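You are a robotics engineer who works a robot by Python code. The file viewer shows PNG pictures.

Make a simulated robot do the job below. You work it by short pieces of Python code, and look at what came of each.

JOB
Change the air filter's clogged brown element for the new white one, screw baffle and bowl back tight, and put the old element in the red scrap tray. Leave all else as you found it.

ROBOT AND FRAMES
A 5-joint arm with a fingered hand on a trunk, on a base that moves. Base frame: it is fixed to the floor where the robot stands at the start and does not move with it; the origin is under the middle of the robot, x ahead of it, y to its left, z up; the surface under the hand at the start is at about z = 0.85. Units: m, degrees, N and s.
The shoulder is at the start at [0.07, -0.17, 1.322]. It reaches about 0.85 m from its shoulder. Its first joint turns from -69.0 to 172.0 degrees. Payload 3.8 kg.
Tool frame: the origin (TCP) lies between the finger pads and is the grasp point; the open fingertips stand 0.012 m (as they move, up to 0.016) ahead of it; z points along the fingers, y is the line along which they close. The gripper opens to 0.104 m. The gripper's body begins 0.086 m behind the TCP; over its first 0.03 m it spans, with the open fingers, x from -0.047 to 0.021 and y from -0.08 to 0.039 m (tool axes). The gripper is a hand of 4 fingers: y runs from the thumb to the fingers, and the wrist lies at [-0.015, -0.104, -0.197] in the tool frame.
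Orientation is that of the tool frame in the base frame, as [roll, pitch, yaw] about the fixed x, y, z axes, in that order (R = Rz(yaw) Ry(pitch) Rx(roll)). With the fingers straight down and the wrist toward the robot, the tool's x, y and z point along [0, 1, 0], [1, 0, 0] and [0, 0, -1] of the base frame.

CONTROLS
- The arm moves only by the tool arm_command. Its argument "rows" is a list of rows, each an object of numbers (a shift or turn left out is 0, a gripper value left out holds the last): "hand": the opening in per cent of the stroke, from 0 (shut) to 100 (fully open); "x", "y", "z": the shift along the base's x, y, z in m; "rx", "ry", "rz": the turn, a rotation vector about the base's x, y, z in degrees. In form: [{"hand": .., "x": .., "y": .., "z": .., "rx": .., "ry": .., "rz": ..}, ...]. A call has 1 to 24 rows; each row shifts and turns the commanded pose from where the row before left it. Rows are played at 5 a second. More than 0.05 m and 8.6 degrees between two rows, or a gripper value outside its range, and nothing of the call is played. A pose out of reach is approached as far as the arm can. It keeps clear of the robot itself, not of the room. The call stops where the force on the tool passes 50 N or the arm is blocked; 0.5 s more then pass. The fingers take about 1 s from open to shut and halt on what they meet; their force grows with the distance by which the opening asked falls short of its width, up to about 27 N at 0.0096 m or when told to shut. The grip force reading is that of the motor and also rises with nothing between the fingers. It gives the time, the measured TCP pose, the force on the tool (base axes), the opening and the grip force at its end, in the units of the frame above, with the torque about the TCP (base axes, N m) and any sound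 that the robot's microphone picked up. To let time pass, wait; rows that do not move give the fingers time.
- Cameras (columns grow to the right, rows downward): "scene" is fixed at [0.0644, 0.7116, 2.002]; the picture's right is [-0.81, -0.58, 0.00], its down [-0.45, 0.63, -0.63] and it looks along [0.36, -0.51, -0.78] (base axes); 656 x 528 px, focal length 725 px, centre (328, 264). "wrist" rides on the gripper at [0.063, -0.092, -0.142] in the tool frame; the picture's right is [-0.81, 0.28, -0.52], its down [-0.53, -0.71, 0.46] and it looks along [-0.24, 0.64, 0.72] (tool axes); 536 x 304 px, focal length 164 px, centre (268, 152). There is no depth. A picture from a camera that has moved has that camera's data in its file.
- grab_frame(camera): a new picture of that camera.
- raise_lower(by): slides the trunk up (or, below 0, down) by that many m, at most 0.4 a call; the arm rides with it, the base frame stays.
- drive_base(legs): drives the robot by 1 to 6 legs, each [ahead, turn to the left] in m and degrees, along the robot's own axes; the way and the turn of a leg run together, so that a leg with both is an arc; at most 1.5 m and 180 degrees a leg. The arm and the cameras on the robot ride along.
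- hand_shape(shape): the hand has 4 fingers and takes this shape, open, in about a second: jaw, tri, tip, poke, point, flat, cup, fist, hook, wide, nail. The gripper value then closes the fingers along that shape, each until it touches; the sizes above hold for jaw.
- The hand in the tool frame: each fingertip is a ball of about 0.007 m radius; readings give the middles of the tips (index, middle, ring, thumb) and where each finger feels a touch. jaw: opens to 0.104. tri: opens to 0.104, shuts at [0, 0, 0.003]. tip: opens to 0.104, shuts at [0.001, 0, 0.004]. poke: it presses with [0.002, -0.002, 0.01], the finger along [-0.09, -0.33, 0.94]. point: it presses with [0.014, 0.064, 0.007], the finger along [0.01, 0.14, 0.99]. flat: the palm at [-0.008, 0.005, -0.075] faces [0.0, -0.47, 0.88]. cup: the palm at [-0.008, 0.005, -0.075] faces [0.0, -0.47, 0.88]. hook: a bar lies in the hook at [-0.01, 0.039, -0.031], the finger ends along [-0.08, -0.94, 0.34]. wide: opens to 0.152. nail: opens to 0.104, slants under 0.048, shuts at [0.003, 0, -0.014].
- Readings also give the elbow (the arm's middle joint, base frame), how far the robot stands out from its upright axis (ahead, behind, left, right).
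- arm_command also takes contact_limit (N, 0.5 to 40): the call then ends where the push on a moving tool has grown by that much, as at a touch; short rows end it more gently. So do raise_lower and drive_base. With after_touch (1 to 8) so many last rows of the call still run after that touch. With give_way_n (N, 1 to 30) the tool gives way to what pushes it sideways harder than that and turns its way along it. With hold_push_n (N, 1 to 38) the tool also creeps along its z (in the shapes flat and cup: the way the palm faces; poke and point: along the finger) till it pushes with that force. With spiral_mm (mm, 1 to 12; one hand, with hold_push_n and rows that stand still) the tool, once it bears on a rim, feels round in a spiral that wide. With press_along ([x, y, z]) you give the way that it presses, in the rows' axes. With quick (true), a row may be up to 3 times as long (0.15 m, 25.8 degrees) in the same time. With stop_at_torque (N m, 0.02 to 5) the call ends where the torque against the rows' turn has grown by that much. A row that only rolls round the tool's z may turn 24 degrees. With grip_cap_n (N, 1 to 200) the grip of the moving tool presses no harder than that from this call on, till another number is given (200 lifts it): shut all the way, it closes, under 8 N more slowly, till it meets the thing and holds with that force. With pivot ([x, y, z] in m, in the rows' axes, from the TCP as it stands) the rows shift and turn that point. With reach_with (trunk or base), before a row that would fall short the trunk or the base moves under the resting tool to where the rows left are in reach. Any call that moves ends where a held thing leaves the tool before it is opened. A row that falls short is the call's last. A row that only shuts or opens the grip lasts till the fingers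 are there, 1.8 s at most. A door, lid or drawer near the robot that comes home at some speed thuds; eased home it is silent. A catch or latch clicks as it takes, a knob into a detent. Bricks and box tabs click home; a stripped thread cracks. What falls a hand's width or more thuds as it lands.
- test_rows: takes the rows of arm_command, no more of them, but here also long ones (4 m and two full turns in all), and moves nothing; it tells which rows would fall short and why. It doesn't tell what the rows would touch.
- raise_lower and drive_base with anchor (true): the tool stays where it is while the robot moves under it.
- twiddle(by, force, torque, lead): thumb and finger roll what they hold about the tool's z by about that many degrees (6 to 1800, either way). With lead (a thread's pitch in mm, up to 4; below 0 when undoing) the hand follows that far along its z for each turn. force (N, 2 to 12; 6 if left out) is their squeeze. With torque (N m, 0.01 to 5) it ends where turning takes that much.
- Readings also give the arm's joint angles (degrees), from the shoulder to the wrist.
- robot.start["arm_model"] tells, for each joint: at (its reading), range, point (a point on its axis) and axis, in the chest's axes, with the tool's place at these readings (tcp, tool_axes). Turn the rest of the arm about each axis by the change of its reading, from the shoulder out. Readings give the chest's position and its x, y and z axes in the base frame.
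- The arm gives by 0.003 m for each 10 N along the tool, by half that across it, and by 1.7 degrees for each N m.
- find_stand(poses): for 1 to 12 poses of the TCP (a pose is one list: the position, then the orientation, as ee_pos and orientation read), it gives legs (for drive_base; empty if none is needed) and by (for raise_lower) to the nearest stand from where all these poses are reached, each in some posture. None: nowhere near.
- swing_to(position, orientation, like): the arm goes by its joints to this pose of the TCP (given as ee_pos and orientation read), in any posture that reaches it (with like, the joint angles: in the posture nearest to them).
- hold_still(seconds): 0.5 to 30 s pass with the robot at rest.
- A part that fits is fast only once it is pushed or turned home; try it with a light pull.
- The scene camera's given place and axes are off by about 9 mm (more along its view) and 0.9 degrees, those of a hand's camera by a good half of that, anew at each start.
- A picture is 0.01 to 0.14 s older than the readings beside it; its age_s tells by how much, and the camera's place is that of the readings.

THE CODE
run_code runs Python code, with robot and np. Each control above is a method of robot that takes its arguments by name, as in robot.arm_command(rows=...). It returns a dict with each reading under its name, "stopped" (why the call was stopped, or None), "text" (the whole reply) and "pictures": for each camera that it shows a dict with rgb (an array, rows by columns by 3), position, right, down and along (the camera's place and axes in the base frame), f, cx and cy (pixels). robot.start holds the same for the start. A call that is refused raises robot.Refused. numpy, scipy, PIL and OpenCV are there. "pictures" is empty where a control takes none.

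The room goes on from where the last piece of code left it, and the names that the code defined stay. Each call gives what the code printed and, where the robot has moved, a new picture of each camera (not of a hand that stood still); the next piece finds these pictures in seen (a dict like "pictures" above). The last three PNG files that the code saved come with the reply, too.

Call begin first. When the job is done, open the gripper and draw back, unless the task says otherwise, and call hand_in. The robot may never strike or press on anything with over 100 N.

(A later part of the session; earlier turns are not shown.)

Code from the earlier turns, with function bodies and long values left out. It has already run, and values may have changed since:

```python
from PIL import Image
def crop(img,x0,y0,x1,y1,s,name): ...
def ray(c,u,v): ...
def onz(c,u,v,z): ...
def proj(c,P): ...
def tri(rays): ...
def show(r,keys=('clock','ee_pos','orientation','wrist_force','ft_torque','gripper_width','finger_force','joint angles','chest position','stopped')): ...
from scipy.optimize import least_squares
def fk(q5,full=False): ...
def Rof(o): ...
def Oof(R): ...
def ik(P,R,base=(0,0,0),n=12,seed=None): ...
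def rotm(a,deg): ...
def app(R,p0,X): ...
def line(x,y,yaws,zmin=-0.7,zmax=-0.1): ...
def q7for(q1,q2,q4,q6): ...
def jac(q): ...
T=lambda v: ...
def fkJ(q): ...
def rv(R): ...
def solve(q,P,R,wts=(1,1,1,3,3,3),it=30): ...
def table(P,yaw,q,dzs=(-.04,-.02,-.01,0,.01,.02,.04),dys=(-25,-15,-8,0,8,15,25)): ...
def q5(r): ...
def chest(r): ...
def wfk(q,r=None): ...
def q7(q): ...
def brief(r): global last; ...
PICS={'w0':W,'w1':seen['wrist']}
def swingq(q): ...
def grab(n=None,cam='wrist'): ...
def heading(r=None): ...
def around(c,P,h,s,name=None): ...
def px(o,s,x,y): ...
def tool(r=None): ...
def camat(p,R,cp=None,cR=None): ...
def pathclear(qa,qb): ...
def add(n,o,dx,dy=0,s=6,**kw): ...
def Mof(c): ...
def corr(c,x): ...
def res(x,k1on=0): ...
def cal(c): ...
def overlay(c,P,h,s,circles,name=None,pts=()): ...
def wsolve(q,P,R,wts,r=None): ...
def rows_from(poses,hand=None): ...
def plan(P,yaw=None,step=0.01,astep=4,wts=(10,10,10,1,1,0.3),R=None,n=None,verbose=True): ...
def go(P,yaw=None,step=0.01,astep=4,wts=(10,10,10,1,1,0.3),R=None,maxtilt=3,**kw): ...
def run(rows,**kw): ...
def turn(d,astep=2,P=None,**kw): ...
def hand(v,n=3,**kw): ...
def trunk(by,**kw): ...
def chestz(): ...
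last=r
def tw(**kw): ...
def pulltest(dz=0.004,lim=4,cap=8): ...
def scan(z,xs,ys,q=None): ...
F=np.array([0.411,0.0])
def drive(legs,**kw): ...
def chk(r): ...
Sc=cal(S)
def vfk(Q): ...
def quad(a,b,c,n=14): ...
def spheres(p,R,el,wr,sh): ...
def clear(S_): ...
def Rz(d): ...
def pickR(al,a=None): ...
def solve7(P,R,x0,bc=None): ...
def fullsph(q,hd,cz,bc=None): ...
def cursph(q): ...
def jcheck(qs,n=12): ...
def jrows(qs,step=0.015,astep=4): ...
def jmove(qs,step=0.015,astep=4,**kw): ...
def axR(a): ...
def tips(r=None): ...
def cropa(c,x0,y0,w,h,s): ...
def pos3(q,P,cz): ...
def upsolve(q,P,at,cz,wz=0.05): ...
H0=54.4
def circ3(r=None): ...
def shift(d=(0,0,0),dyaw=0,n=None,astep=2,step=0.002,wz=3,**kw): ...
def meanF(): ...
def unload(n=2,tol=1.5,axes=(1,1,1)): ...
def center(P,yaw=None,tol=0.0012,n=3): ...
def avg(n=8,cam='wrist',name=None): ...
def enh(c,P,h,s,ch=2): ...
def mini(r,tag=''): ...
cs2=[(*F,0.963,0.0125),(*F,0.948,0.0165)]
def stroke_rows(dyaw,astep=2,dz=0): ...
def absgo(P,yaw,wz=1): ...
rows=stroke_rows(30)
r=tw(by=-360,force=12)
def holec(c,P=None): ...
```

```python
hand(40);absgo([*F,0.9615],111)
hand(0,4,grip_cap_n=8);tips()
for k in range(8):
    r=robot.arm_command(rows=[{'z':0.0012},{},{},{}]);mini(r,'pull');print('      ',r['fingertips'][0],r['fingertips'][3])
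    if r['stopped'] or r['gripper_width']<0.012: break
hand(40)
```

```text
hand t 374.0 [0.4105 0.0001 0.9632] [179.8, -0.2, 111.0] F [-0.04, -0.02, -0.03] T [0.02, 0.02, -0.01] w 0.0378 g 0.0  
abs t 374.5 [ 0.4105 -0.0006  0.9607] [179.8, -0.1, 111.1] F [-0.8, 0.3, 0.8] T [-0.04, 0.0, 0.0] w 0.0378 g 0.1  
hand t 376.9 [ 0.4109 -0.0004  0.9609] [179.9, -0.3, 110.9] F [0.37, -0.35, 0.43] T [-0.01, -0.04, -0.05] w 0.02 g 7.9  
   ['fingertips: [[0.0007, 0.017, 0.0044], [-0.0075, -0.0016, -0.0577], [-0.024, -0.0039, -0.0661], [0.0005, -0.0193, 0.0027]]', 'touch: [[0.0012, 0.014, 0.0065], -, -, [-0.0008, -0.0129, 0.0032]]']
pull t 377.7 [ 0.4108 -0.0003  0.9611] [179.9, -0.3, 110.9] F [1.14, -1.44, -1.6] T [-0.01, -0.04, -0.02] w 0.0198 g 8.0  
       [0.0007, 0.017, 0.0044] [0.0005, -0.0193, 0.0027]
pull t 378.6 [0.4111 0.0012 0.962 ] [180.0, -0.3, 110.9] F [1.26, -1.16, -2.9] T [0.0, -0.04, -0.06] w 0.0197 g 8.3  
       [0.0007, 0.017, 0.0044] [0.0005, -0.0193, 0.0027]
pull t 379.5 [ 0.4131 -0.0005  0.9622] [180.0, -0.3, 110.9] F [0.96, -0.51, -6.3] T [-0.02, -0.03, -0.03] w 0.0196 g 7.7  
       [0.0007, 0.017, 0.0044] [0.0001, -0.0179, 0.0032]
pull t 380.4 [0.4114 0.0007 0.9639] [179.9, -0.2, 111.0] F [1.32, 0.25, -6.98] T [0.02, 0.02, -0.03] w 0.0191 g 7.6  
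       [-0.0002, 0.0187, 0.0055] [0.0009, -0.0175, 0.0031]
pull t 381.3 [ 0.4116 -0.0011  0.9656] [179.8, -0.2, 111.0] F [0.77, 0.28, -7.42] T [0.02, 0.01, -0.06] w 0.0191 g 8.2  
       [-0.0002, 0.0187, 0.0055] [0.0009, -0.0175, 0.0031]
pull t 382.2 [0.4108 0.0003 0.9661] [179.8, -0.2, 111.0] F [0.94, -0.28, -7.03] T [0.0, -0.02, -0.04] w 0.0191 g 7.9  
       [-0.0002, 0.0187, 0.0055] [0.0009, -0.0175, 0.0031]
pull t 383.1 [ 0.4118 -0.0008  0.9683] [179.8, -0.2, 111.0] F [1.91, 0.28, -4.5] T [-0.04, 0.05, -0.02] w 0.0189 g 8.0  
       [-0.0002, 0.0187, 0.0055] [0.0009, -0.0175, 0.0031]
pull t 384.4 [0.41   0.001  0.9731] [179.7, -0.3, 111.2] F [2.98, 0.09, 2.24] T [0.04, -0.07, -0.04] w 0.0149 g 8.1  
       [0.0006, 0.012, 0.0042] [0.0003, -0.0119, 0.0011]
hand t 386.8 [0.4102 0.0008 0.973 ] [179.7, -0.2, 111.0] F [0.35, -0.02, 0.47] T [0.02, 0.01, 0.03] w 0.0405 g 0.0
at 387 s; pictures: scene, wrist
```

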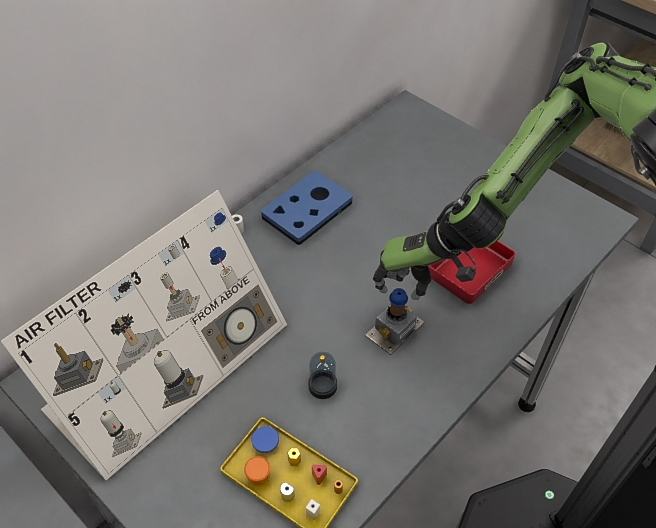

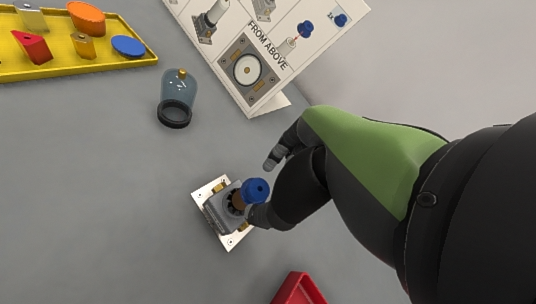

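```python
def wrist_stroke(z,y0,dyaw,cap=200,push=0,piece=2,tmax=9,verbose=True):
    absgo([*F,z],y0)
    rows=stroke_rows(dyaw)
    robot.arm_command(rows=[{'hand':0},{},{}],grip_cap_n=6)
    r=robot.arm_command(rows=[{'hand':0},{},{},{},{}],grip_cap_n=cap);mini(r,'grip');tips()
    dz=0
    while push and last['mean force'][2]<push and dz<0.018:
        r=robot.arm_command(rows=[{'z':-0.001},{'z':-0.001},{},{}]);dz+=0.002;globals()['last']=r
    if push: mini(last,'pushed');tips()
    out=[]
    for k in range(0,len(rows),piece):
        r=robot.arm_command(rows=rows[k:k+piece]+[{},{}]);globals()['last']=r
        out.append((r['orientation'][2],r['ft_torque'][2],round(float(np.hypot(*r['mean force'][:2])),1),r['mean force'][2],round(r['fingertips'][3][0]*1000,1)))
        if r['stopped'] or np.linalg.norm(r['wrist_force'])>42 or abs(r['ft_torque'][2])>tmax: break
    print('   yaw,Tz,Flat,Fz,thumbx',out,r['stopped'] or '',[l for l in r['text'].split('\n') if l.startswith('heard')])
    if dz: robot.arm_command(rows=[{'z':dz/4}]*4)
    hand(40)
    return out
chk(trunk(1.485-chestz()))
r=robot.hand_shape(shape='tri');mini(r)
hand(40)
absgo([*F,0.990],100)
chk(trunk(0.9635-last['ee_pos'][2],contact_limit=3))
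for k in range(2): wrist_stroke(0.9640,100,28)
print(holec(avg(6,'scene')))
```

```text
trunk t 387.8 [0.4112 0.0016 0.9974] [179.7, -0.2, 111.0] F [0.2, -0.7, -0.1] T [-0.02, 0.0, 0.03] w 0.0405 g 0.0  
 t 388.7 [0.4108 0.0016 0.9977] [179.7, -0.2, 111.1] F [-0.4, 0.3, 1.0] T [0.01, 0.0, 0.01] w 0.0959 g 0.1  
hand t 390.8 [0.4109 0.0016 0.9977] [179.7, -0.2, 111.0] F [0.16, -0.08, -0.14] T [0.0, 0.02, 0.02] w 0.0417 g 0.0  
abs t 391.9 [0.4108 0.0001 0.9899] [-179.6, 0.0, 99.9] F [0.5, 0.1, -0.2] T [0.01, -0.01, 0.0] w 0.0417 g 0.0  
trunk t 394.3 [ 0.4097 -0.0007  0.9639] [-179.5, 0.0, 99.9] F [0.7, -0.6, -0.2] T [-0.03, 0.01, 0.0] w 0.0417 g 0.1  
abs t 394.8 [ 0.4097 -0.0006  0.9638] [-179.5, 0.0, 99.9] F [0.3, -0.5, -0.6] T [0.01, 0.02, 0.01] w 0.0417 g 0.0  
grip t 398.2 [ 0.41   -0.0004  0.964 ] [-179.6, 0.0, 99.9] F [-1.19, 0.08, -0.19] T [0.03, -0.05, -0.03] w 0.0155 g 18.4  
   ['fingertips: [[0.0088, 0.0164, 0.0034], [-0.0096, 0.0148, 0.004], [-0.0248, -0.0039, -0.0648], [0.0002, -0.016, 0.0022]]', 'touch: [[0.0061, 0.0148, 0.0072], [-0.0054, 0.0126, 0.0051], -, [0.0003, -0.0103, 0.003]]']
   yaw,Tz,Flat,Fz,thumbx [(104.0, -0.06, 1.5, 0.13, 1.2), (107.6, -0.17, 1.6, 0.47, 1.9), (111.7, -0.18, 3.1, 0.02, 1.6), (116.0, -0.14, 0.7, -0.15, -0.2), (119.6, -0.14, 3.5, 0.01, -0.2), (123.9, -0.07, 2.3, 0.18, -0.2), (127.8, -0.11, 2.1, 0.57, -2.0)]  []
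hand t 407.5 [ 0.4094 -0.0009  0.9621] [179.7, -0.1, 127.9] F [-0.53, 0.28, 0.04] T [-0.05, -0.02, -0.02] w 0.0412 g 0.1  
abs t 409.5 [ 0.4098 -0.0012  0.9622] [-179.7, -0.3, 100.1] F [-0.5, 0.5, 0.1] T [0.0, -0.03, 0.0] w 0.0414 g 0.1  
grip t 412.7 [ 0.4118 -0.0007  0.9633] [-179.7, -0.3, 100.0] F [0.1, 0.71, -0.1] T [-0.01, -0.08, -0.05] w 0.0145 g 27.1  
   ['fingertips: [[0.008, 0.0143, 0.0042], [-0.009, 0.0145, 0.0045], [-0.0254, -0.0037, -0.0664], [0.0013, -0.0171, 0.0029]]', 'touch: [[0.0078, 0.0108, 0.005], [-0.0057, 0.0114, 0.0072], -, [-0.0004, -0.0119, 0.0031]]']
   yaw,Tz,Flat,Fz,thumbx [(103.9, -0.1, 2.1, 0.54, 1.3), (108.0, -0.12, 1.2, 0.4, 1.3), (111.9, -0.05, 2.2, 0.13, 0.2), (115.9, -0.07, 2.2, 0.24, -1.1), (119.9, -0.03, 0.7, 1.04, -1.1), (124.1, -0.06, 1.0, 1.88, -1.1), (127.6, -0.03, 1.5, 1.81, 0.1)]  []
hand t 421.4 [ 0.4104 -0.001   0.9631] [179.9, -0.2, 128.2] F [0.46, -0.15, 0.95] T [0.0, -0.02, -0.03] w 0.0424 g 0.0  
[399.3255 293.7402]
at 421 s; pictures: scene, wrist
```

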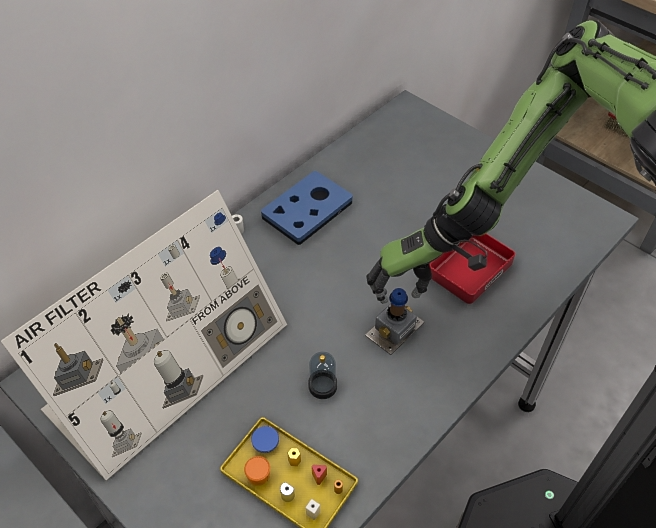

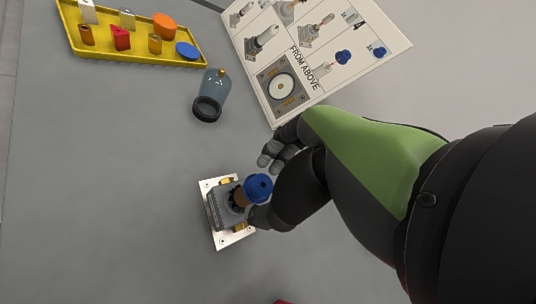

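```python
chk(trunk(1.485-chestz()))
r=robot.hand_shape(shape='tip');mini(r)
hand(42)
absgo([*F,0.990],111)
chk(trunk(0.9635-last['ee_pos'][2],contact_limit=3))
TOTB=0
r=tw(by=-360,force=6,lead=-1);TOTB+=r['fingers rolled']
print(holec(avg(6,'scene')))
```

```text
trunk t 422.4 [ 0.4114 -0.      0.9895] [179.9, -0.2, 128.2] F [0.4, 0.1, -0.1] T [0.01, 0.0, -0.01] w 0.0423 g 0.1  
 t 423.3 [ 0.4109 -0.0001  0.9902] [179.9, -0.2, 128.2] F [0.4, 0.2, -0.3] T [-0.01, 0.01, 0.01] w 0.0977 g 0.1  
hand t 425.9 [0.4122 0.0002 0.9912] [179.9, -0.2, 128.2] F [-0.12, 0.01, 0.21] T [0.03, -0.01, 0.03] w 0.0433 g 0.1  
abs t 427.0 [0.4126 0.     0.9907] [179.8, 0.0, 110.9] F [-0.1, -0.6, -0.7] T [-0.02, 0.0, 0.01] w 0.0433 g 0.1  
trunk t 429.1 [0.4105 0.0002 0.9628] [179.9, 0.0, 111.1] F [0.2, 0.7, -0.2] T [0.0, -0.01, 0.02] w 0.0433 g 0.0  
tw t 432.6 [0.4128 0.0003 0.9623] [179.8, 0.0, 111.1] F [1.14, 1.09, 0.09] T [-0.01, 0.0, 0.02] w 0.0223 g 5.8 the wrist has no room to roll 
    ['fingertips: [[-0.0003, 0.0159, 0.0035], [-0.0078, -0.0023, -0.0591], [-0.0249, -0.0054, -0.065], [0.0, -0.0196, 0.0016]]', 'touch: [[-0.0011, 0.0119, 0.0045], -, -, [0.0013, -0.0135, 0.0031]]', 'fingers rolled: 0.0', 'strokes: 0', 'stopped: the wrist has no room to roll']
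[399.3002 293.7531]
at 433 s; pictures: scene, wrist
```

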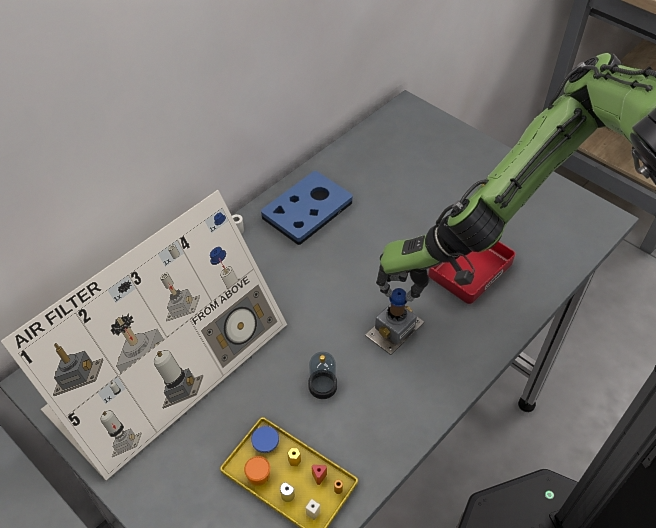

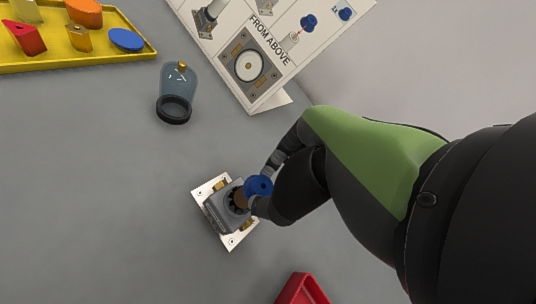

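```python
V0=293.81
def rise(n=5):
    h=holec(avg(n,'scene'),[*F,0.963+RISE[0]/1000]);RISE[0]=(V0-h[1])/0.3352;print('   hole',h,'rise mm',round(RISE[0],2));return RISE[0]
RISE=[0.2]
def pull2(lim=2.5,cap=6,dz=0.003):
    robot.arm_command(rows=[{'hand':0},{},{}],grip_cap_n=cap)
    r=robot.arm_command(rows=[{'z':dz/4}]*4+[{},{}],contact_limit=lim);mini(r,'pull')
    return (not r['stopped']) and r['mean force'][2]>-1.2
hand(32);center([*F,0.9638],111,tol=0.0015)
for k in range(3):
    r=tw(by=-180,force=6);TOTB+=r['fingers rolled'];rise()
    if r['stopped']:break
print(TOTB)
```

```text
hand t 434.1 [0.4115 0.0005 0.9632] [179.8, 0.0, 111.1] F [-0.04, 0.25, -0.63] T [0.02, 0.01, -0.04] w 0.0334 g 0.1  
tw t 449.1 [0.4114 0.0003 0.9627] [179.8, 0.0, 111.1] F [0.23, 0.64, 0.11] T [0.02, 0.04, -0.04] w 0.0287 g 0.1  
    ['fingertips: [[0.0013, 0.0209, 0.0037], [-0.0079, -0.0027, -0.05], [-0.0263, -0.0055, -0.0586], [-0.0008, -0.0238, 0.003]]', 'fingers rolled: -179.0', 'strokes: 6']
   hole [399.3525 293.579 ] rise mm 0.69
tw t 463.9 [0.4114 0.0004 0.9627] [179.8, 0.0, 111.1] F [0.23, -0.06, 0.07] T [0.0, -0.04, -0.03] w 0.033 g 0.1  
    ['fingertips: [[0.0018, 0.0218, 0.003], [-0.0079, -0.0027, -0.05], [-0.0258, -0.0062, -0.0579], [-0.0022, -0.0232, 0.0025]]', 'fingers rolled: -181.0', 'strokes: 6']
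   hole [399.33   293.3624] rise mm 1.34
tw t 478.8 [0.4114 0.0003 0.9627] [179.8, 0.0, 111.1] F [-0.64, -0.44, 1.01] T [0.01, -0.01, -0.03] w 0.0284 g 0.0  
    ['fingertips: [[0.0016, 0.0221, 0.0039], [-0.0095, -0.0044, -0.0499], [-0.025, -0.0065, -0.059], [-0.0003, -0.0233, 0.0037]]', 'fingers rolled: -178.0', 'strokes: 6']
   hole [399.3845 293.1773] rise mm 1.89
-538.0
at 479 s; pictures: scene, wrist
```

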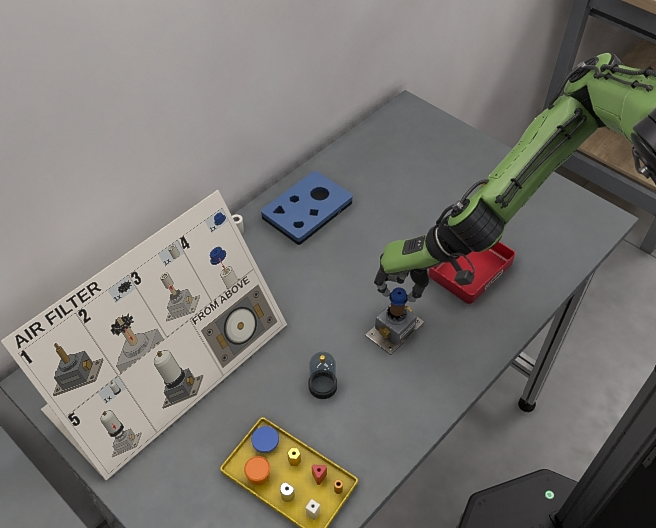

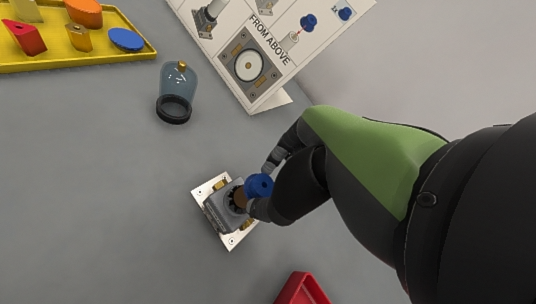

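```python
for k in range(6):
    absgo([*F,0.9635+RISE[0]/1000],111)
    free=pull2()
    if free: print('FREE');break
    hand(32);absgo([*F,0.9638+RISE[0]/1000],111)
    r0=RISE[0]
    r=tw(by=-180,force=6);TOTB+=r['fingers rolled'];rise()
    if r['stopped'] or RISE[0]-r0<0.25:break
print(TOTB)
```

```text
abs t 479.4 [0.4105 0.0015 0.9646] [179.8, 0.0, 111.1] F [-0.4, 0.3, 0.4] T [-0.01, 0.02, 0.02] w 0.0323 g 0.0  
pull t 482.1 [0.411  0.0016 0.9648] [179.8, 0.0, 111.1] F [-0.9, 0.2, -0.1] T [-0.02, -0.03, -0.03] w 0.021 g 6.2 stopped in row 3: the force on the tool changed by as much as was asked; the commanded pose now lies on the row's line, as far along as the tool got 
hand t 483.7 [0.4105 0.002  0.9649] [179.8, 0.0, 111.1] F [0.16, 0.28, -0.06] T [-0.02, 0.01, -0.03] w 0.0333 g 0.0  
abs t 484.1 [0.4105 0.002  0.9649] [179.8, 0.0, 111.1] F [0.2, 0.4, 1.1] T [0.03, 0.04, 0.0] w 0.0333 g 0.0  
tw t 499.2 [0.4106 0.0011 0.9651] [179.8, 0.0, 111.1] F [0.6, 0.66, -0.09] T [0.0, 0.01, 0.0] w 0.0299 g 0.1  
    ['fingertips: [[0.0011, 0.0219, 0.0053], [-0.0082, -0.0031, -0.051], [-0.0254, -0.0063, -0.0581], [-0.0015, -0.0236, 0.0018]]', 'fingers rolled: -181.0', 'strokes: 6']
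   hole [399.5131 292.8546] rise mm 2.85
abs t 499.8 [ 0.4114 -0.0002  0.9675] [179.8, 0.0, 111.1] F [0.4, -0.5, -0.5] T [-0.02, -0.02, 0.02] w 0.0293 g 0.0  
pull t 502.7 [0.4112 0.001  0.9669] [179.7, 0.1, 110.9] F [-1.0, -1.9, -0.1] T [0.01, 0.02, -0.04] w 0.02 g 6.3 stopped in row 4: the force on the tool changed by as much as was asked; the commanded pose now lies on the row's line, as far along as the tool got 
hand t 504.2 [0.411  0.0012 0.9673] [179.7, 0.0, 111.0] F [-0.19, -0.33, -0.04] T [-0.04, -0.02, 0.03] w 0.0336 g 0.1  
abs t 504.9 [ 0.4109 -0.0006  0.9674] [179.8, 0.0, 111.0] F [1.3, -0.1, 0.3] T [0.0, 0.01, 0.01] w 0.0336 g 0.0  
tw t 520.0 [ 0.411  -0.0006  0.9673] [179.8, 0.0, 111.0] F [0.23, -0.21, 0.0] T [-0.01, 0.0, 0.0] w 0.0307 g 0.1  
    ['fingertips: [[0.0008, 0.0221, 0.0039], [-0.0082, -0.0036, -0.0506], [-0.0266, -0.0069, -0.0585], [0.0003, -0.0224, 0.003]]', 'fingers rolled: -179.0', 'strokes: 6']
   hole [399.5248 292.6664] rise mm 3.41
abs t 520.6 [ 0.411  -0.0005  0.9673] [179.8, 0.0, 111.0] F [0.0, -0.3, 0.3] T [-0.01, 0.01, 0.02] w 0.0291 g 0.0  
pull t 523.2 [0.4112 0.0012 0.9666] [179.8, -0.1, 110.9] F [-0.5, 0.3, 0.6] T [0.01, -0.01, 0.0] w 0.0221 g 5.7 stopped in row 3: the force on the tool changed by as much as was asked; the commanded pose now lies on the row's line, as far along as the tool got 
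hand t 524.8 [ 0.4119 -0.0004  0.9674] [179.9, -0.1, 111.0] F [-0.04, -0.09, -0.18] T [0.03, 0.0, 0.01] w 0.0338 g 0.1  
abs t 525.1 [ 0.4118 -0.0004  0.9674] [179.9, -0.1, 111.0] F [0.3, -0.3, 0.2] T [0.03, 0.02, 0.01] w 0.0338 g 0.0  
tw t 538.2 [ 0.4118 -0.0005  0.9673] [179.9, -0.1, 111.0] F [1.19, -0.02, 0.2] T [0.01, -0.01, 0.01] w 0.0315 g 0.1  
    ['fingertips: [[0.0031, 0.021, 0.0033], [-0.0082, -0.0022, -0.0515], [-0.0255, -0.0058, -0.0599], [-0.0033, -0.0234, 0.0022]]', 'fingers rolled: -178.0', 'strokes: 5']
   hole [399.6345 292.6393] rise mm 3.49
-1076.0
at 538 s; pictures: scene, wrist
```

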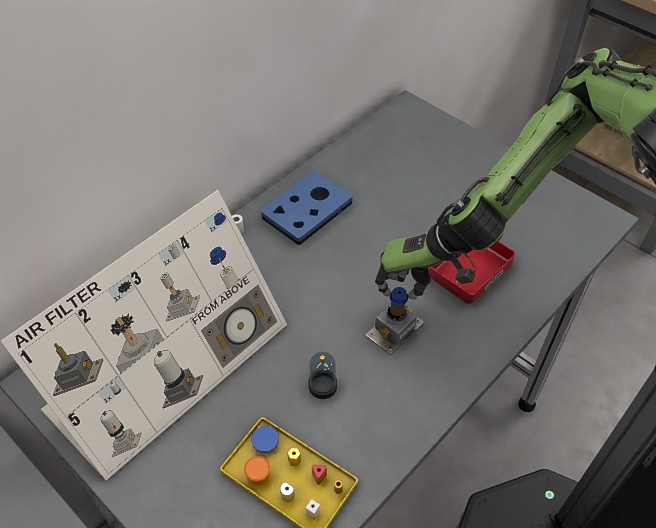

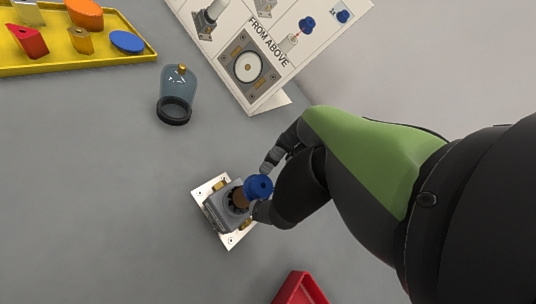

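```python
hand(42)
chk(trunk(1.485-chestz()))
absgo([*F,0.997],111)
r=robot.hand_shape(shape='tri');mini(r)
hand(38)
absgo([*F,0.990],111)
chk(trunk(0.9675-last['ee_pos'][2],contact_limit=3))
center([*F,0.9675],111)
hand(0,4,grip_cap_n=4);tips();circ3()
hand(0,3,grip_cap_n=8);tips()
ZGB=last['ee_pos'][2]
r=trunk(0.006,contact_limit=3);meanF();tips()
```

```text
hand t 539.5 [ 0.4118 -0.0004  0.9674] [179.9, -0.1, 111.0] F [0.2, 0.05, -0.06] T [-0.01, -0.05, 0.0] w 0.0415 g 0.1  
trunk t 540.5 [0.4119 0.0003 0.9919] [179.9, -0.1, 111.0] F [-0.4, 0.1, -1.7] T [0.01, -0.04, -0.01] w 0.0413 g 0.0  
abs t 541.1 [0.4108 0.0003 0.9966] [179.9, -0.1, 111.0] F [0.3, 0.7, -0.7] T [0.01, 0.01, -0.01] w 0.0413 g 0.0  
 t 542.0 [ 0.4105 -0.0001  0.9964] [179.9, -0.1, 111.0] F [-0.5, -0.2, 0.3] T [0.0, 0.0, -0.02] w 0.0945 g 0.1  
hand t 544.2 [ 0.4108 -0.0008  0.9976] [179.9, -0.1, 111.0] F [0.01, -0.07, -0.05] T [0.01, 0.04, 0.0] w 0.0396 g 0.0  
abs t 544.9 [0.4093 0.0001 0.9898] [179.9, -0.1, 111.0] F [0.3, -0.4, 0.9] T [0.0, -0.02, 0.0] w 0.0396 g 0.2  
trunk t 546.8 [ 0.4105 -0.0008  0.9684] [179.9, -0.1, 111.0] F [-1.1, 0.3, 0.0] T [-0.04, 0.02, -0.04] w 0.0396 g 0.0  
 t 547.4 [0.4119 0.0015 0.9674] [179.8, -0.1, 111.0] F [-0.3, -0.2, 0.2] T [0.02, -0.01, 0.03] w 0.0396 g 0.0  
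 t 548.0 [0.4111 0.0003 0.9677] [180.0, -0.1, 111.0] F [-1.1, 0.1, -0.1] T [0.0, -0.01, -0.01] w 0.0396 g 0.1  
hand t 549.6 [0.4111 0.0002 0.9676] [180.0, -0.1, 111.0] F [0.34, 0.03, 0.41] T [-0.02, 0.01, 0.02] w 0.0212 g 2.9  
   ['fingertips: [[0.0078, 0.0169, 0.0027], [-0.0085, 0.0166, 0.0039], [-0.0245, -0.0063, -0.0602], [-0.0002, -0.0189, 0.0026]]', 'touch: [[0.006, 0.0107, 0.0033], [-0.0066, 0.012, 0.004], -, [-0.0017, -0.0128, 0.0031]]']
   centre tool [-0.     -0.0001  0.0031] world [0.411  0.0001 0.9645] r 0.0118
hand t 550.7 [0.411  0.0002 0.9678] [180.0, -0.1, 111.0] F [0.24, -0.17, 0.2] T [0.01, -0.01, 0.0] w 0.0195 g 7.9  
   ['fingertips: [[0.009, 0.0157, 0.0045], [-0.0081, 0.0159, 0.0043], [-0.0247, -0.0041, -0.0666], [0.0001, -0.0181, 0.0032]]', 'touch: [[0.0054, 0.0103, 0.0027], [-0.0057, 0.0121, 0.0052], -, [-0.0011, -0.0125, 0.0024]]']
trunk t 551.6 [0.4117 0.0007 0.9727] [179.9, -0.1, 111.0] F [0.0, 0.0, -0.6] T [-0.01, 0.0, -0.02] w 0.019 g 8.7  
hold t 552.2 [0.4118 0.0007 0.9727] [179.9, -0.1, 111.0] F [-0.15, 0.28, -0.2] T [-0.01, -0.01, 0.01] w 0.019 g 7.9  
   ['fingertips: [[0.0085, 0.0164, 0.004], [-0.0093, 0.0153, 0.0043], [-0.0247, -0.0041, -0.0666], [0.0001, -0.0181, 0.0032]]', 'touch: [[0.0063, 0.0108, 0.004], [-0.006, 0.0115, 0.0042], -, [-0.0014, -0.0123, 0.0029]]']
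at 552 s; pictures: scene, wrist
```

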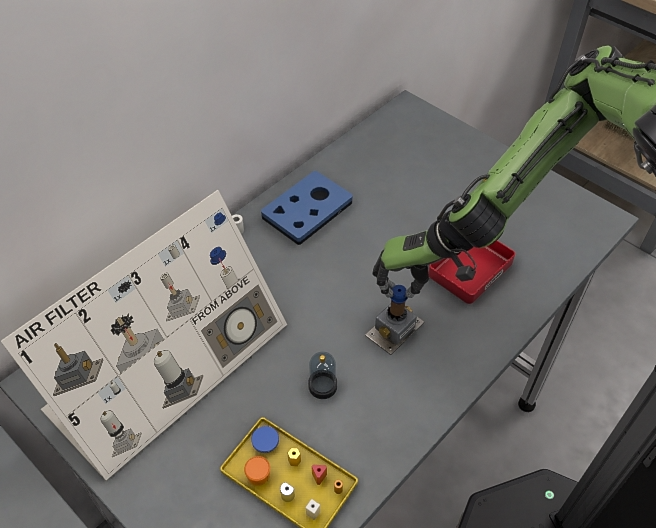

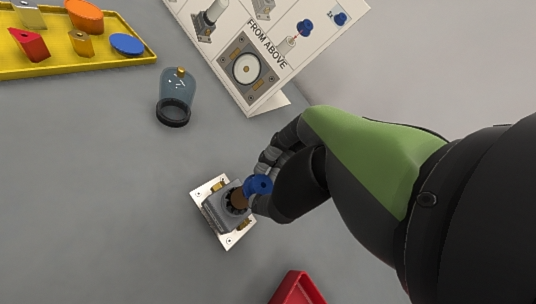

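```python
chk(trunk(1.485-chestz(),contact_limit=3))
chk(shift([0,0,0.012],step=0.004));tips()
c=grab('g0');s_=grab('sg0','scene')
Image.fromarray(np.hstack([overlay(x,[*F,0.96],35,10,[(*F,0.946,0.012)]) for x in (c,s_)])).save('a.png')
chk(drive([[0,-11.2]],contact_limit=5));tips()
c=grab('g1');s_=grab('sg1','scene')
Image.fromarray(np.hstack([overlay(x,[*F,0.93],44,8,[(*F,0.946,0.012)]) for x in (c,s_)])).save('b.png')
```

```text
trunk t 554.0 [ 0.4116 -0.0006  0.9917] [179.9, -0.1, 111.0] F [0.4, -0.4, -0.5] T [0.04, 0.0, 0.03] w 0.019 g 8.2  
 t 554.9 [ 0.4119 -0.0005  1.0036] [179.9, -0.1, 111.0] F [0.5, 1.4, 0.8] T [-0.04, -0.01, -0.02] w 0.019 g 7.8  
   ['fingertips: [[0.0085, 0.0164, 0.004], [-0.0093, 0.0153, 0.0043], [-0.0247, -0.0041, -0.0666], [0.0001, -0.0181, 0.0032]]', 'touch: [[0.0059, 0.0108, 0.0038], [-0.0061, 0.0115, 0.0041], -, [-0.0006, -0.0113, 0.0034]]']
drive t 557.0 [ 0.402  -0.0962  1.0025] [179.8, 0.0, 99.8] F [-0.3, 0.0, -1.7] T [0.01, 0.02, -0.01] w 0.018 g 7.4  
   base [-0.0838, -0.0006, 1.485] 43.24
   ['fingertips: [[0.0085, 0.0164, 0.004], [-0.0093, 0.0153, 0.0043], [-0.0247, -0.0041, -0.0666], [0.0001, -0.0181, 0.0032]]', 'touch: [[0.0067, 0.0102, 0.0043], [-0.0059, 0.0118, 0.0037], -, [-0.001, -0.0134, 0.0037]]']
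at 557 s; pictures: scene, wrist, a.png, b.png
```

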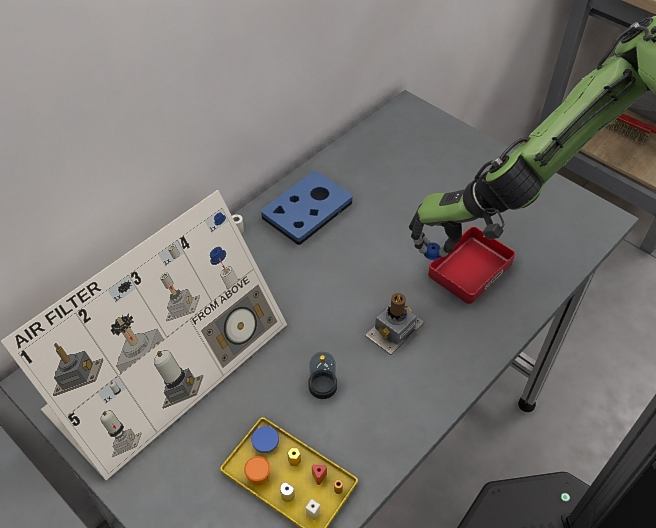

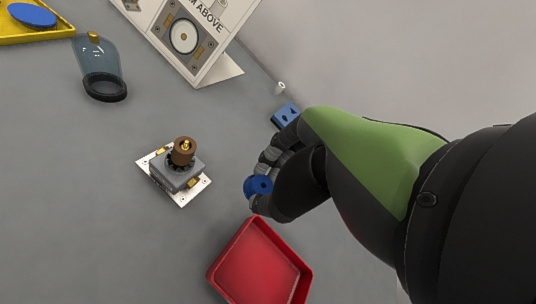

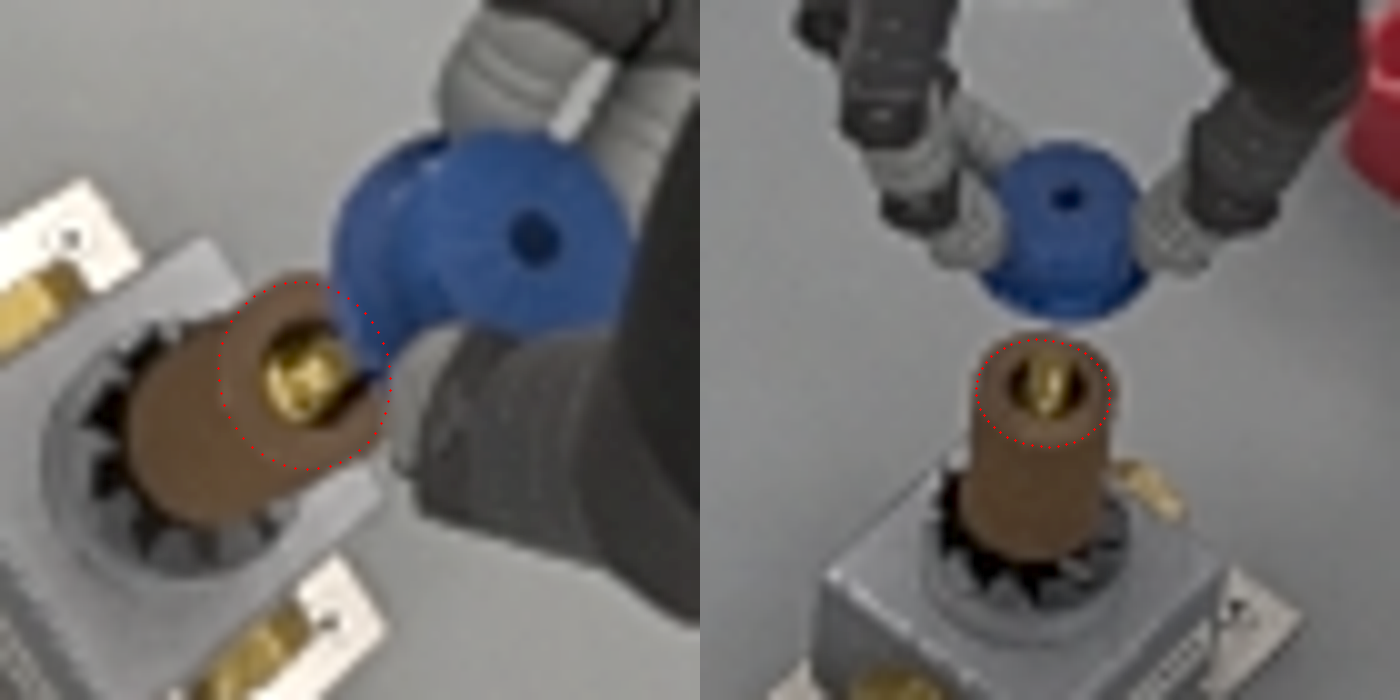

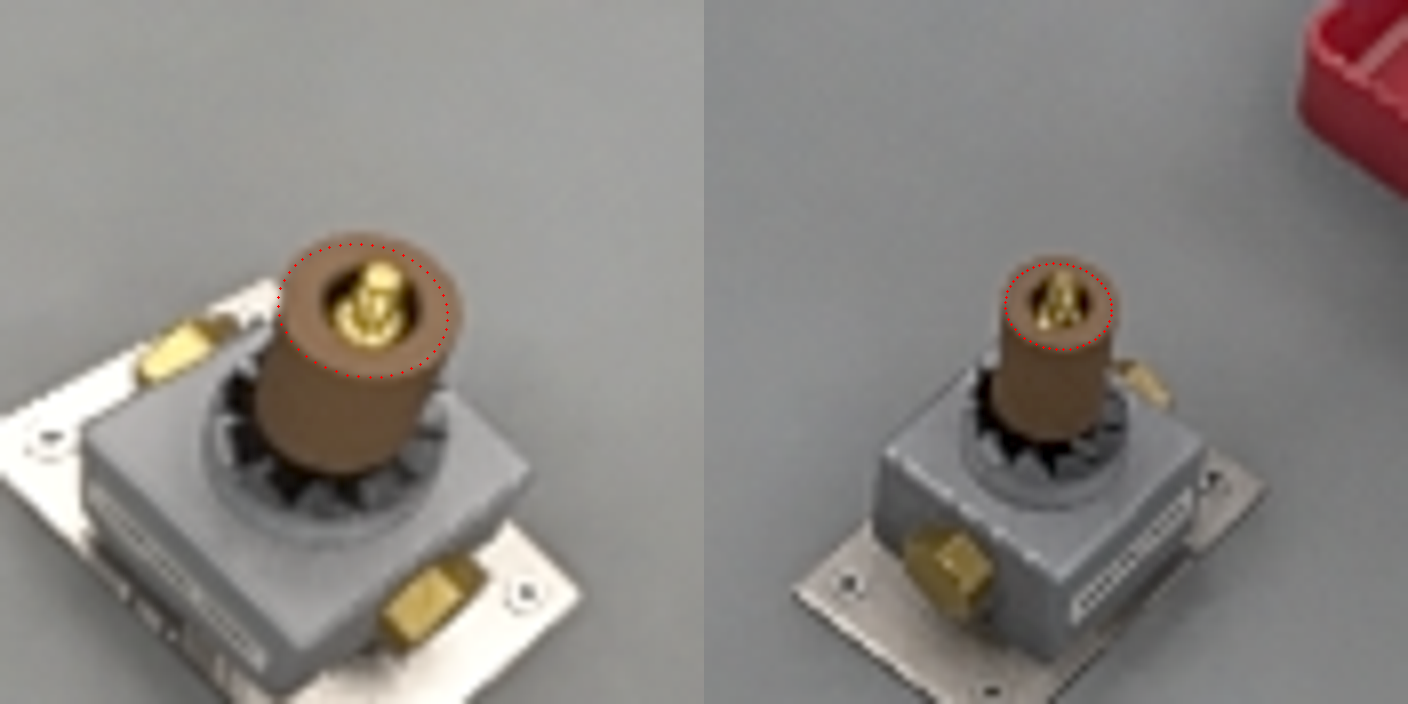

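```python
chk(trunk(0.885-last['ee_pos'][2],contact_limit=4))
r=trunk(-0.025,contact_limit=2);meanF();tips()
assert r['stopped']
BAF=circ3();ZPB=last['ee_pos'][2];HB=heading()
hand(0,3,grip_cap_n=3);hand(28,3);hand(36,3)
chk(trunk(0.03,contact_limit=2))
c=grab('g2');s_=grab('sg2','scene')
cs2=[(*BAF[:2],0.85,0.0165),(*BAF[:2],0.8665,0.012)]
Image.fromarray(np.hstack([overlay(x,[*BAF[:2],0.86],35,10,cs2) for x in (c,s_)])).save('a.png')
```

```text
trunk t 565.0 [ 0.4025 -0.0966  0.8856] [179.7, 0.0, 99.8] F [-0.4, -0.2, -0.7] T [0.02, -0.03, -0.03] w 0.0181 g 7.9  
trunk t 567.1 [ 0.4022 -0.0964  0.8645] [179.7, 0.0, 99.8] F [-0.1, -0.7, -0.6] T [0.02, 0.01, -0.02] w 0.0184 g 7.8 the force on the tool changed by as much as was asked; the commanded pose is now the measured one 
hold t 567.7 [ 0.402  -0.0965  0.8645] [179.7, 0.0, 99.8] F [0.05, 0.12, -0.06] T [-0.01, -0.01, -0.01] w 0.0184 g 8.1  
   ['fingertips: [[0.0085, 0.0164, 0.004], [-0.0093, 0.0153, 0.0043], [-0.0247, -0.0041, -0.0666], [0.0001, -0.0181, 0.0032]]', 'touch: [[0.0055, 0.0113, 0.0039], [-0.006, 0.0118, 0.0041], -, [-0.0014, -0.0116, 0.0036]]']
   centre tool [0.0006 0.0001 0.0038] world [ 0.402  -0.0959  0.8607] r 0.0112
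hand t 568.7 [ 0.402  -0.0965  0.8645] [179.7, 0.0, 99.8] F [-0.04, 0.27, 0.31] T [-0.03, 0.0, 0.01] w 0.0206 g 3.7  
hand t 570.1 [ 0.402  -0.0965  0.8644] [179.8, 0.0, 99.8] F [0.15, -0.11, 0.58] T [0.0, 0.01, 0.0] w 0.0272 g 0.1  
hand t 571.3 [ 0.402  -0.0965  0.8644] [179.7, 0.0, 99.8] F [-0.01, 0.11, 0.1] T [-0.01, 0.0, 0.0] w 0.0358 g 0.2  
trunk t 573.7 [ 0.4021 -0.0963  0.8947] [179.8, 0.0, 99.8] F [-0.6, -0.6, 0.2] T [0.01, -0.02, 0.01] w 0.0358 g 0.1
at 574 s; pictures: scene, wrist, a.png
```

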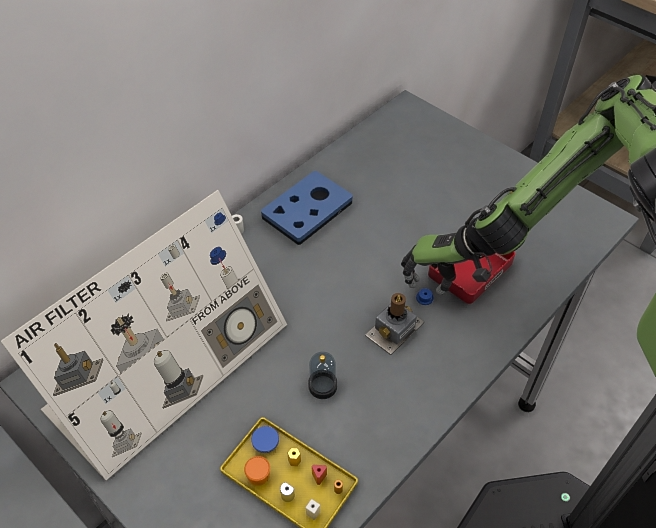

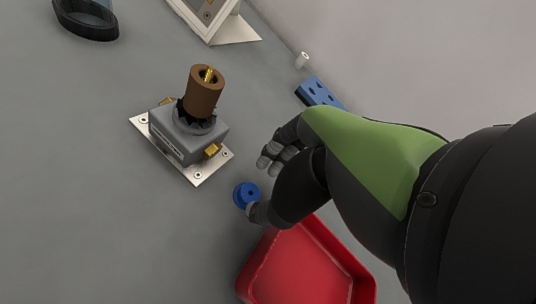

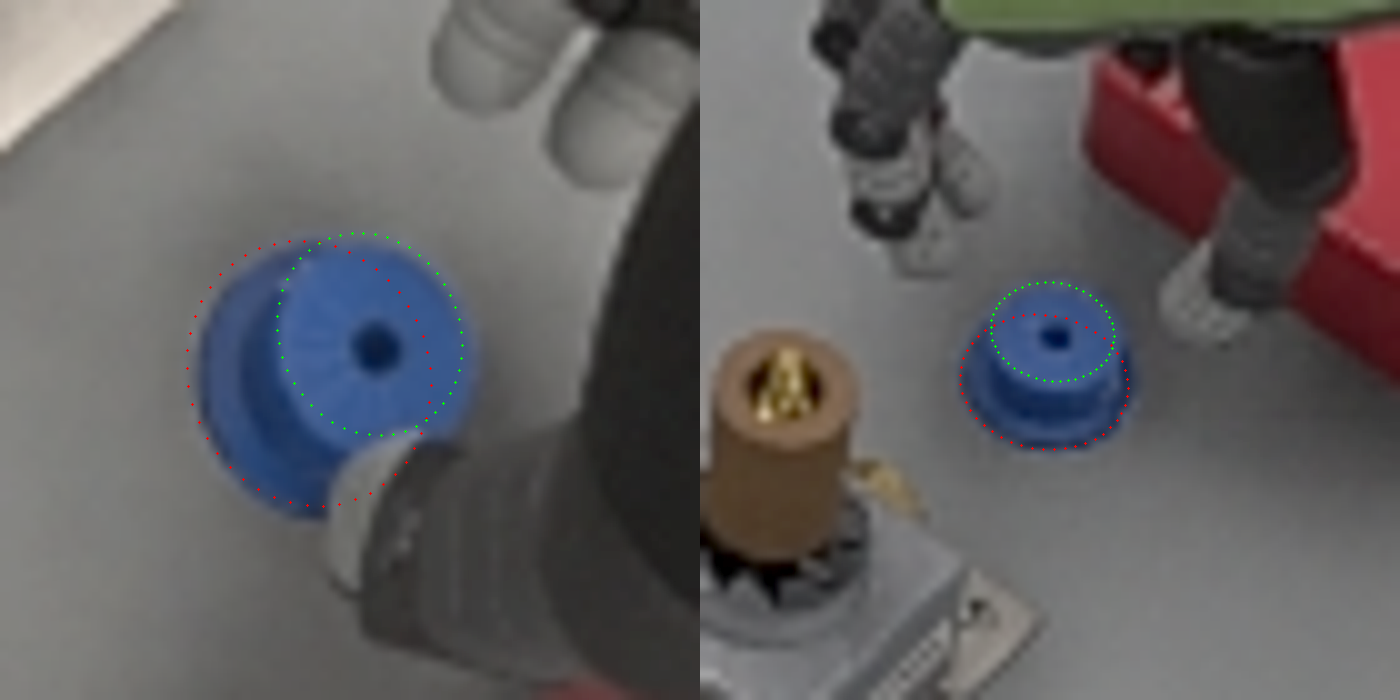

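```python
BAF=np.array([0.4018,-0.097])
chk(trunk(1.485-chestz()))
chk(drive([[0,H0-heading()]]))
absgo([*F,1.003],111)
chk(trunk(0.938-last['ee_pos'][2],contact_limit=3))
hand(0,4,grip_cap_n=4);tips();circ3()
hand(0,3,grip_cap_n=8);tips();circ3()
ZGE=last['ee_pos'][2]
r=trunk(0.01,contact_limit=4);meanF();tips()
c=grab('h0');s_=grab('sh0','scene')
Image.fromarray(np.hstack([overlay(x,[*F,0.93],35,10,[]) for x in (c,s_)])).save('a.png')
```

```text
trunk t 575.6 [ 0.4013 -0.0968  1.0054] [179.8, 0.0, 99.8] F [-0.1, 0.5, 0.7] T [-0.02, -0.03, -0.01] w 0.0358 g 0.1  
drive t 576.9 [ 0.4118 -0.0035  1.0051] [179.7, 0.0, 110.7] F [-0.7, 0.3, -0.7] T [0.03, 0.0, 0.02] w 0.0358 g 0.1  
   base [-0.0847, -0.0015, 1.4861] 54.15
abs t 577.7 [0.4108 0.0014 1.0029] [179.6, 0.0, 111.2] F [-0.4, -1.1, -0.4] T [-0.01, -0.01, 0.02] w 0.0358 g 0.0  
trunk t 582.5 [ 0.4104 -0.0006  0.9383] [179.6, 0.1, 111.0] F [-0.3, -0.5, -0.4] T [0.04, 0.02, 0.01] w 0.0358 g 0.1  
hand t 584.2 [ 0.4107 -0.0008  0.9381] [179.7, 0.1, 111.0] F [0.04, 0.03, 0.05] T [0.0, 0.0, 0.02] w 0.0179 g 4.0  
   ['fingertips: [[0.0088, 0.0169, 0.0044], [-0.0092, 0.0151, 0.0053], [-0.0253, -0.0074, -0.0611], [-0.0002, -0.0179, 0.0021]]', 'touch: [[0.0065, 0.0125, 0.0043], [-0.0063, 0.01, 0.0044], -, [0.0016, -0.012, 0.0033]]']
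   centre tool [0.0014 0.0003 0.0039] world [0.4105 0.0006 0.9342] r 0.0112
hand t 584.9 [ 0.4107 -0.0006  0.9383] [179.6, 0.0, 111.0] F [0.11, 0.33, 0.12] T [0.02, 0.02, 0.0] w 0.0154 g 7.6  
   ['fingertips: [[0.0095, 0.0158, 0.004], [-0.0096, 0.0148, 0.0045], [-0.0245, -0.0046, -0.0653], [-0.0002, -0.0179, 0.0021]]', 'touch: [[0.0066, 0.0121, 0.004], [-0.006, 0.0103, 0.0046], -, [-0.0005, -0.0112, 0.0031]]']
   centre tool [0.0007 0.0001 0.0035] world [0.4105 0.0001 0.9348] r 0.011
trunk t 586.1 [ 0.412  -0.0012  0.9473] [179.6, 0.0, 111.0] F [-0.5, -0.3, -0.4] T [-0.02, 0.01, 0.03] w 0.0161 g 8.3  
hold t 586.7 [ 0.4119 -0.0013  0.9473] [179.6, 0.0, 111.0] F [-0.21, 0.13, -0.1] T [-0.01, 0.0, -0.04] w 0.0161 g 7.9  
   ['fingertips: [[0.0095, 0.0158, 0.004], [-0.0096, 0.0148, 0.0045], [-0.0253, -0.004, -0.0643], [-0.0002, -0.0179, 0.0021]]', 'touch: [[0.0074, 0.0119, 0.0041], [-0.0058, 0.0096, 0.0039], -, [0.0003, -0.0122, 0.0027]]']
at 587 s; pictures: scene, wrist, a.png
```

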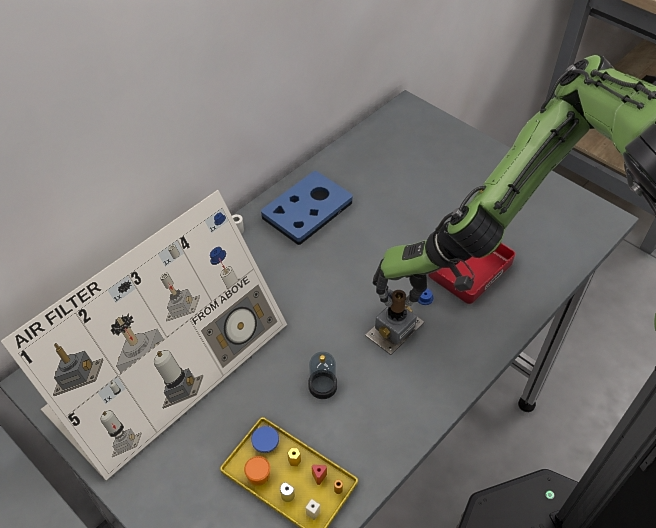

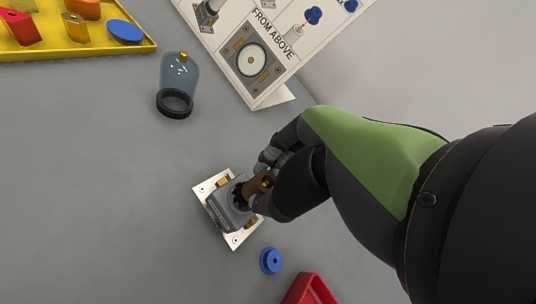

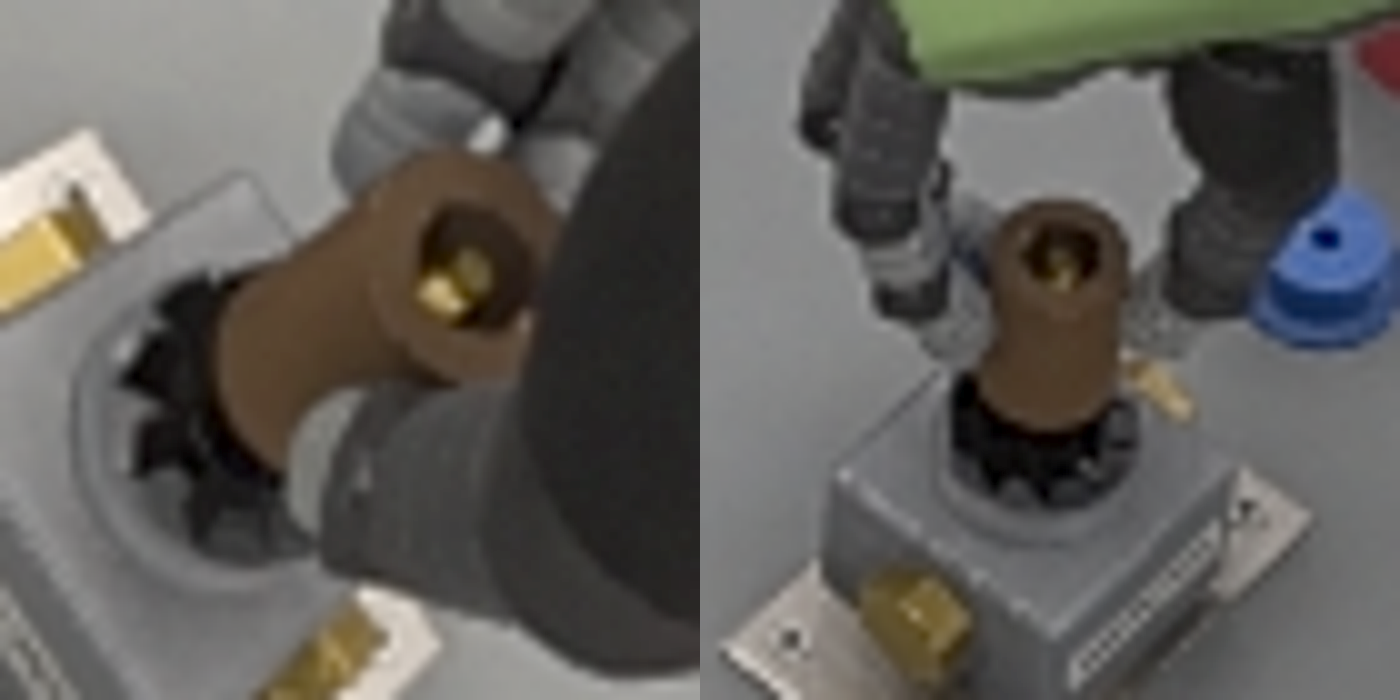

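```python
chk(trunk(1.485-chestz(),contact_limit=3));tips()
c=grab('h1');s_=grab('sh1','scene')
Image.fromarray(np.hstack([overlay(x,[*F,0.95],35,10,[]) for x in (c,s_)])).save('a.png')
chk(drive([[0,-12]],contact_limit=5));avg(3,name='h2');avg(3,'scene','sh2')
chk(drive([[0,H0-25.5-heading()]],contact_limit=5));tips()
chk(trunk(0.905-last['ee_pos'][2],contact_limit=3))
Image.fromarray(np.hstack([around(cal(PICS[n]),[*F,0.93],35,10) for n in ('h2','sh2')])).save('b.png')
```

```text
trunk t 590.5 [ 0.4124 -0.0002  1.001 ] [179.5, 0.0, 110.9] F [0.4, -1.0, 0.6] T [0.01, 0.02, -0.01] w 0.0163 g 6.0  
   ['fingertips: [[0.0095, 0.0158, 0.004], [-0.009, 0.0146, 0.0044], [-0.0253, -0.004, -0.0643], [-0.0002, -0.0179, 0.0021]]', 'touch: [[0.0067, 0.0123, 0.0048], [-0.006, 0.0096, 0.0051], -, [0.0016, -0.0121, 0.0029]]']
drive t 592.7 [ 0.4011 -0.1047  1.0025] [179.4, -0.1, 99.0] F [1.1, 0.4, -0.3] T [-0.02, -0.01, -0.01] w 0.0163 g 5.8  
   base [-0.0845, 0.0005, 1.4852] 42.05
drive t 595.1 [ 0.3645 -0.2116  1.0023] [179.5, 0.0, 85.7] F [-0.3, 0.6, -0.2] T [0.0, 0.0, -0.02] w 0.0162 g 5.9  
   base [-0.0847, 0.0004, 1.4852] 28.79
   ['fingertips: [[0.0095, 0.0158, 0.004], [-0.009, 0.0146, 0.0044], [-0.0253, -0.004, -0.0643], [-0.0007, -0.0175, 0.0043]]', 'touch: [[0.0069, 0.0108, 0.004], [-0.0061, 0.0112, 0.0051], -, [0.0002, -0.0126, 0.0024]]']
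trunk t 601.6 [ 0.3633 -0.2118  0.9044] [179.6, 0.0, 85.7] F [0.1, 0.4, 0.1] T [0.0, 0.03, -0.02] w 0.0144 g 5.7  
None origin 144 112 scale 10
None origin 363 270 scale 10
at 602 s; pictures: scene, wrist, a.png, b.png
```

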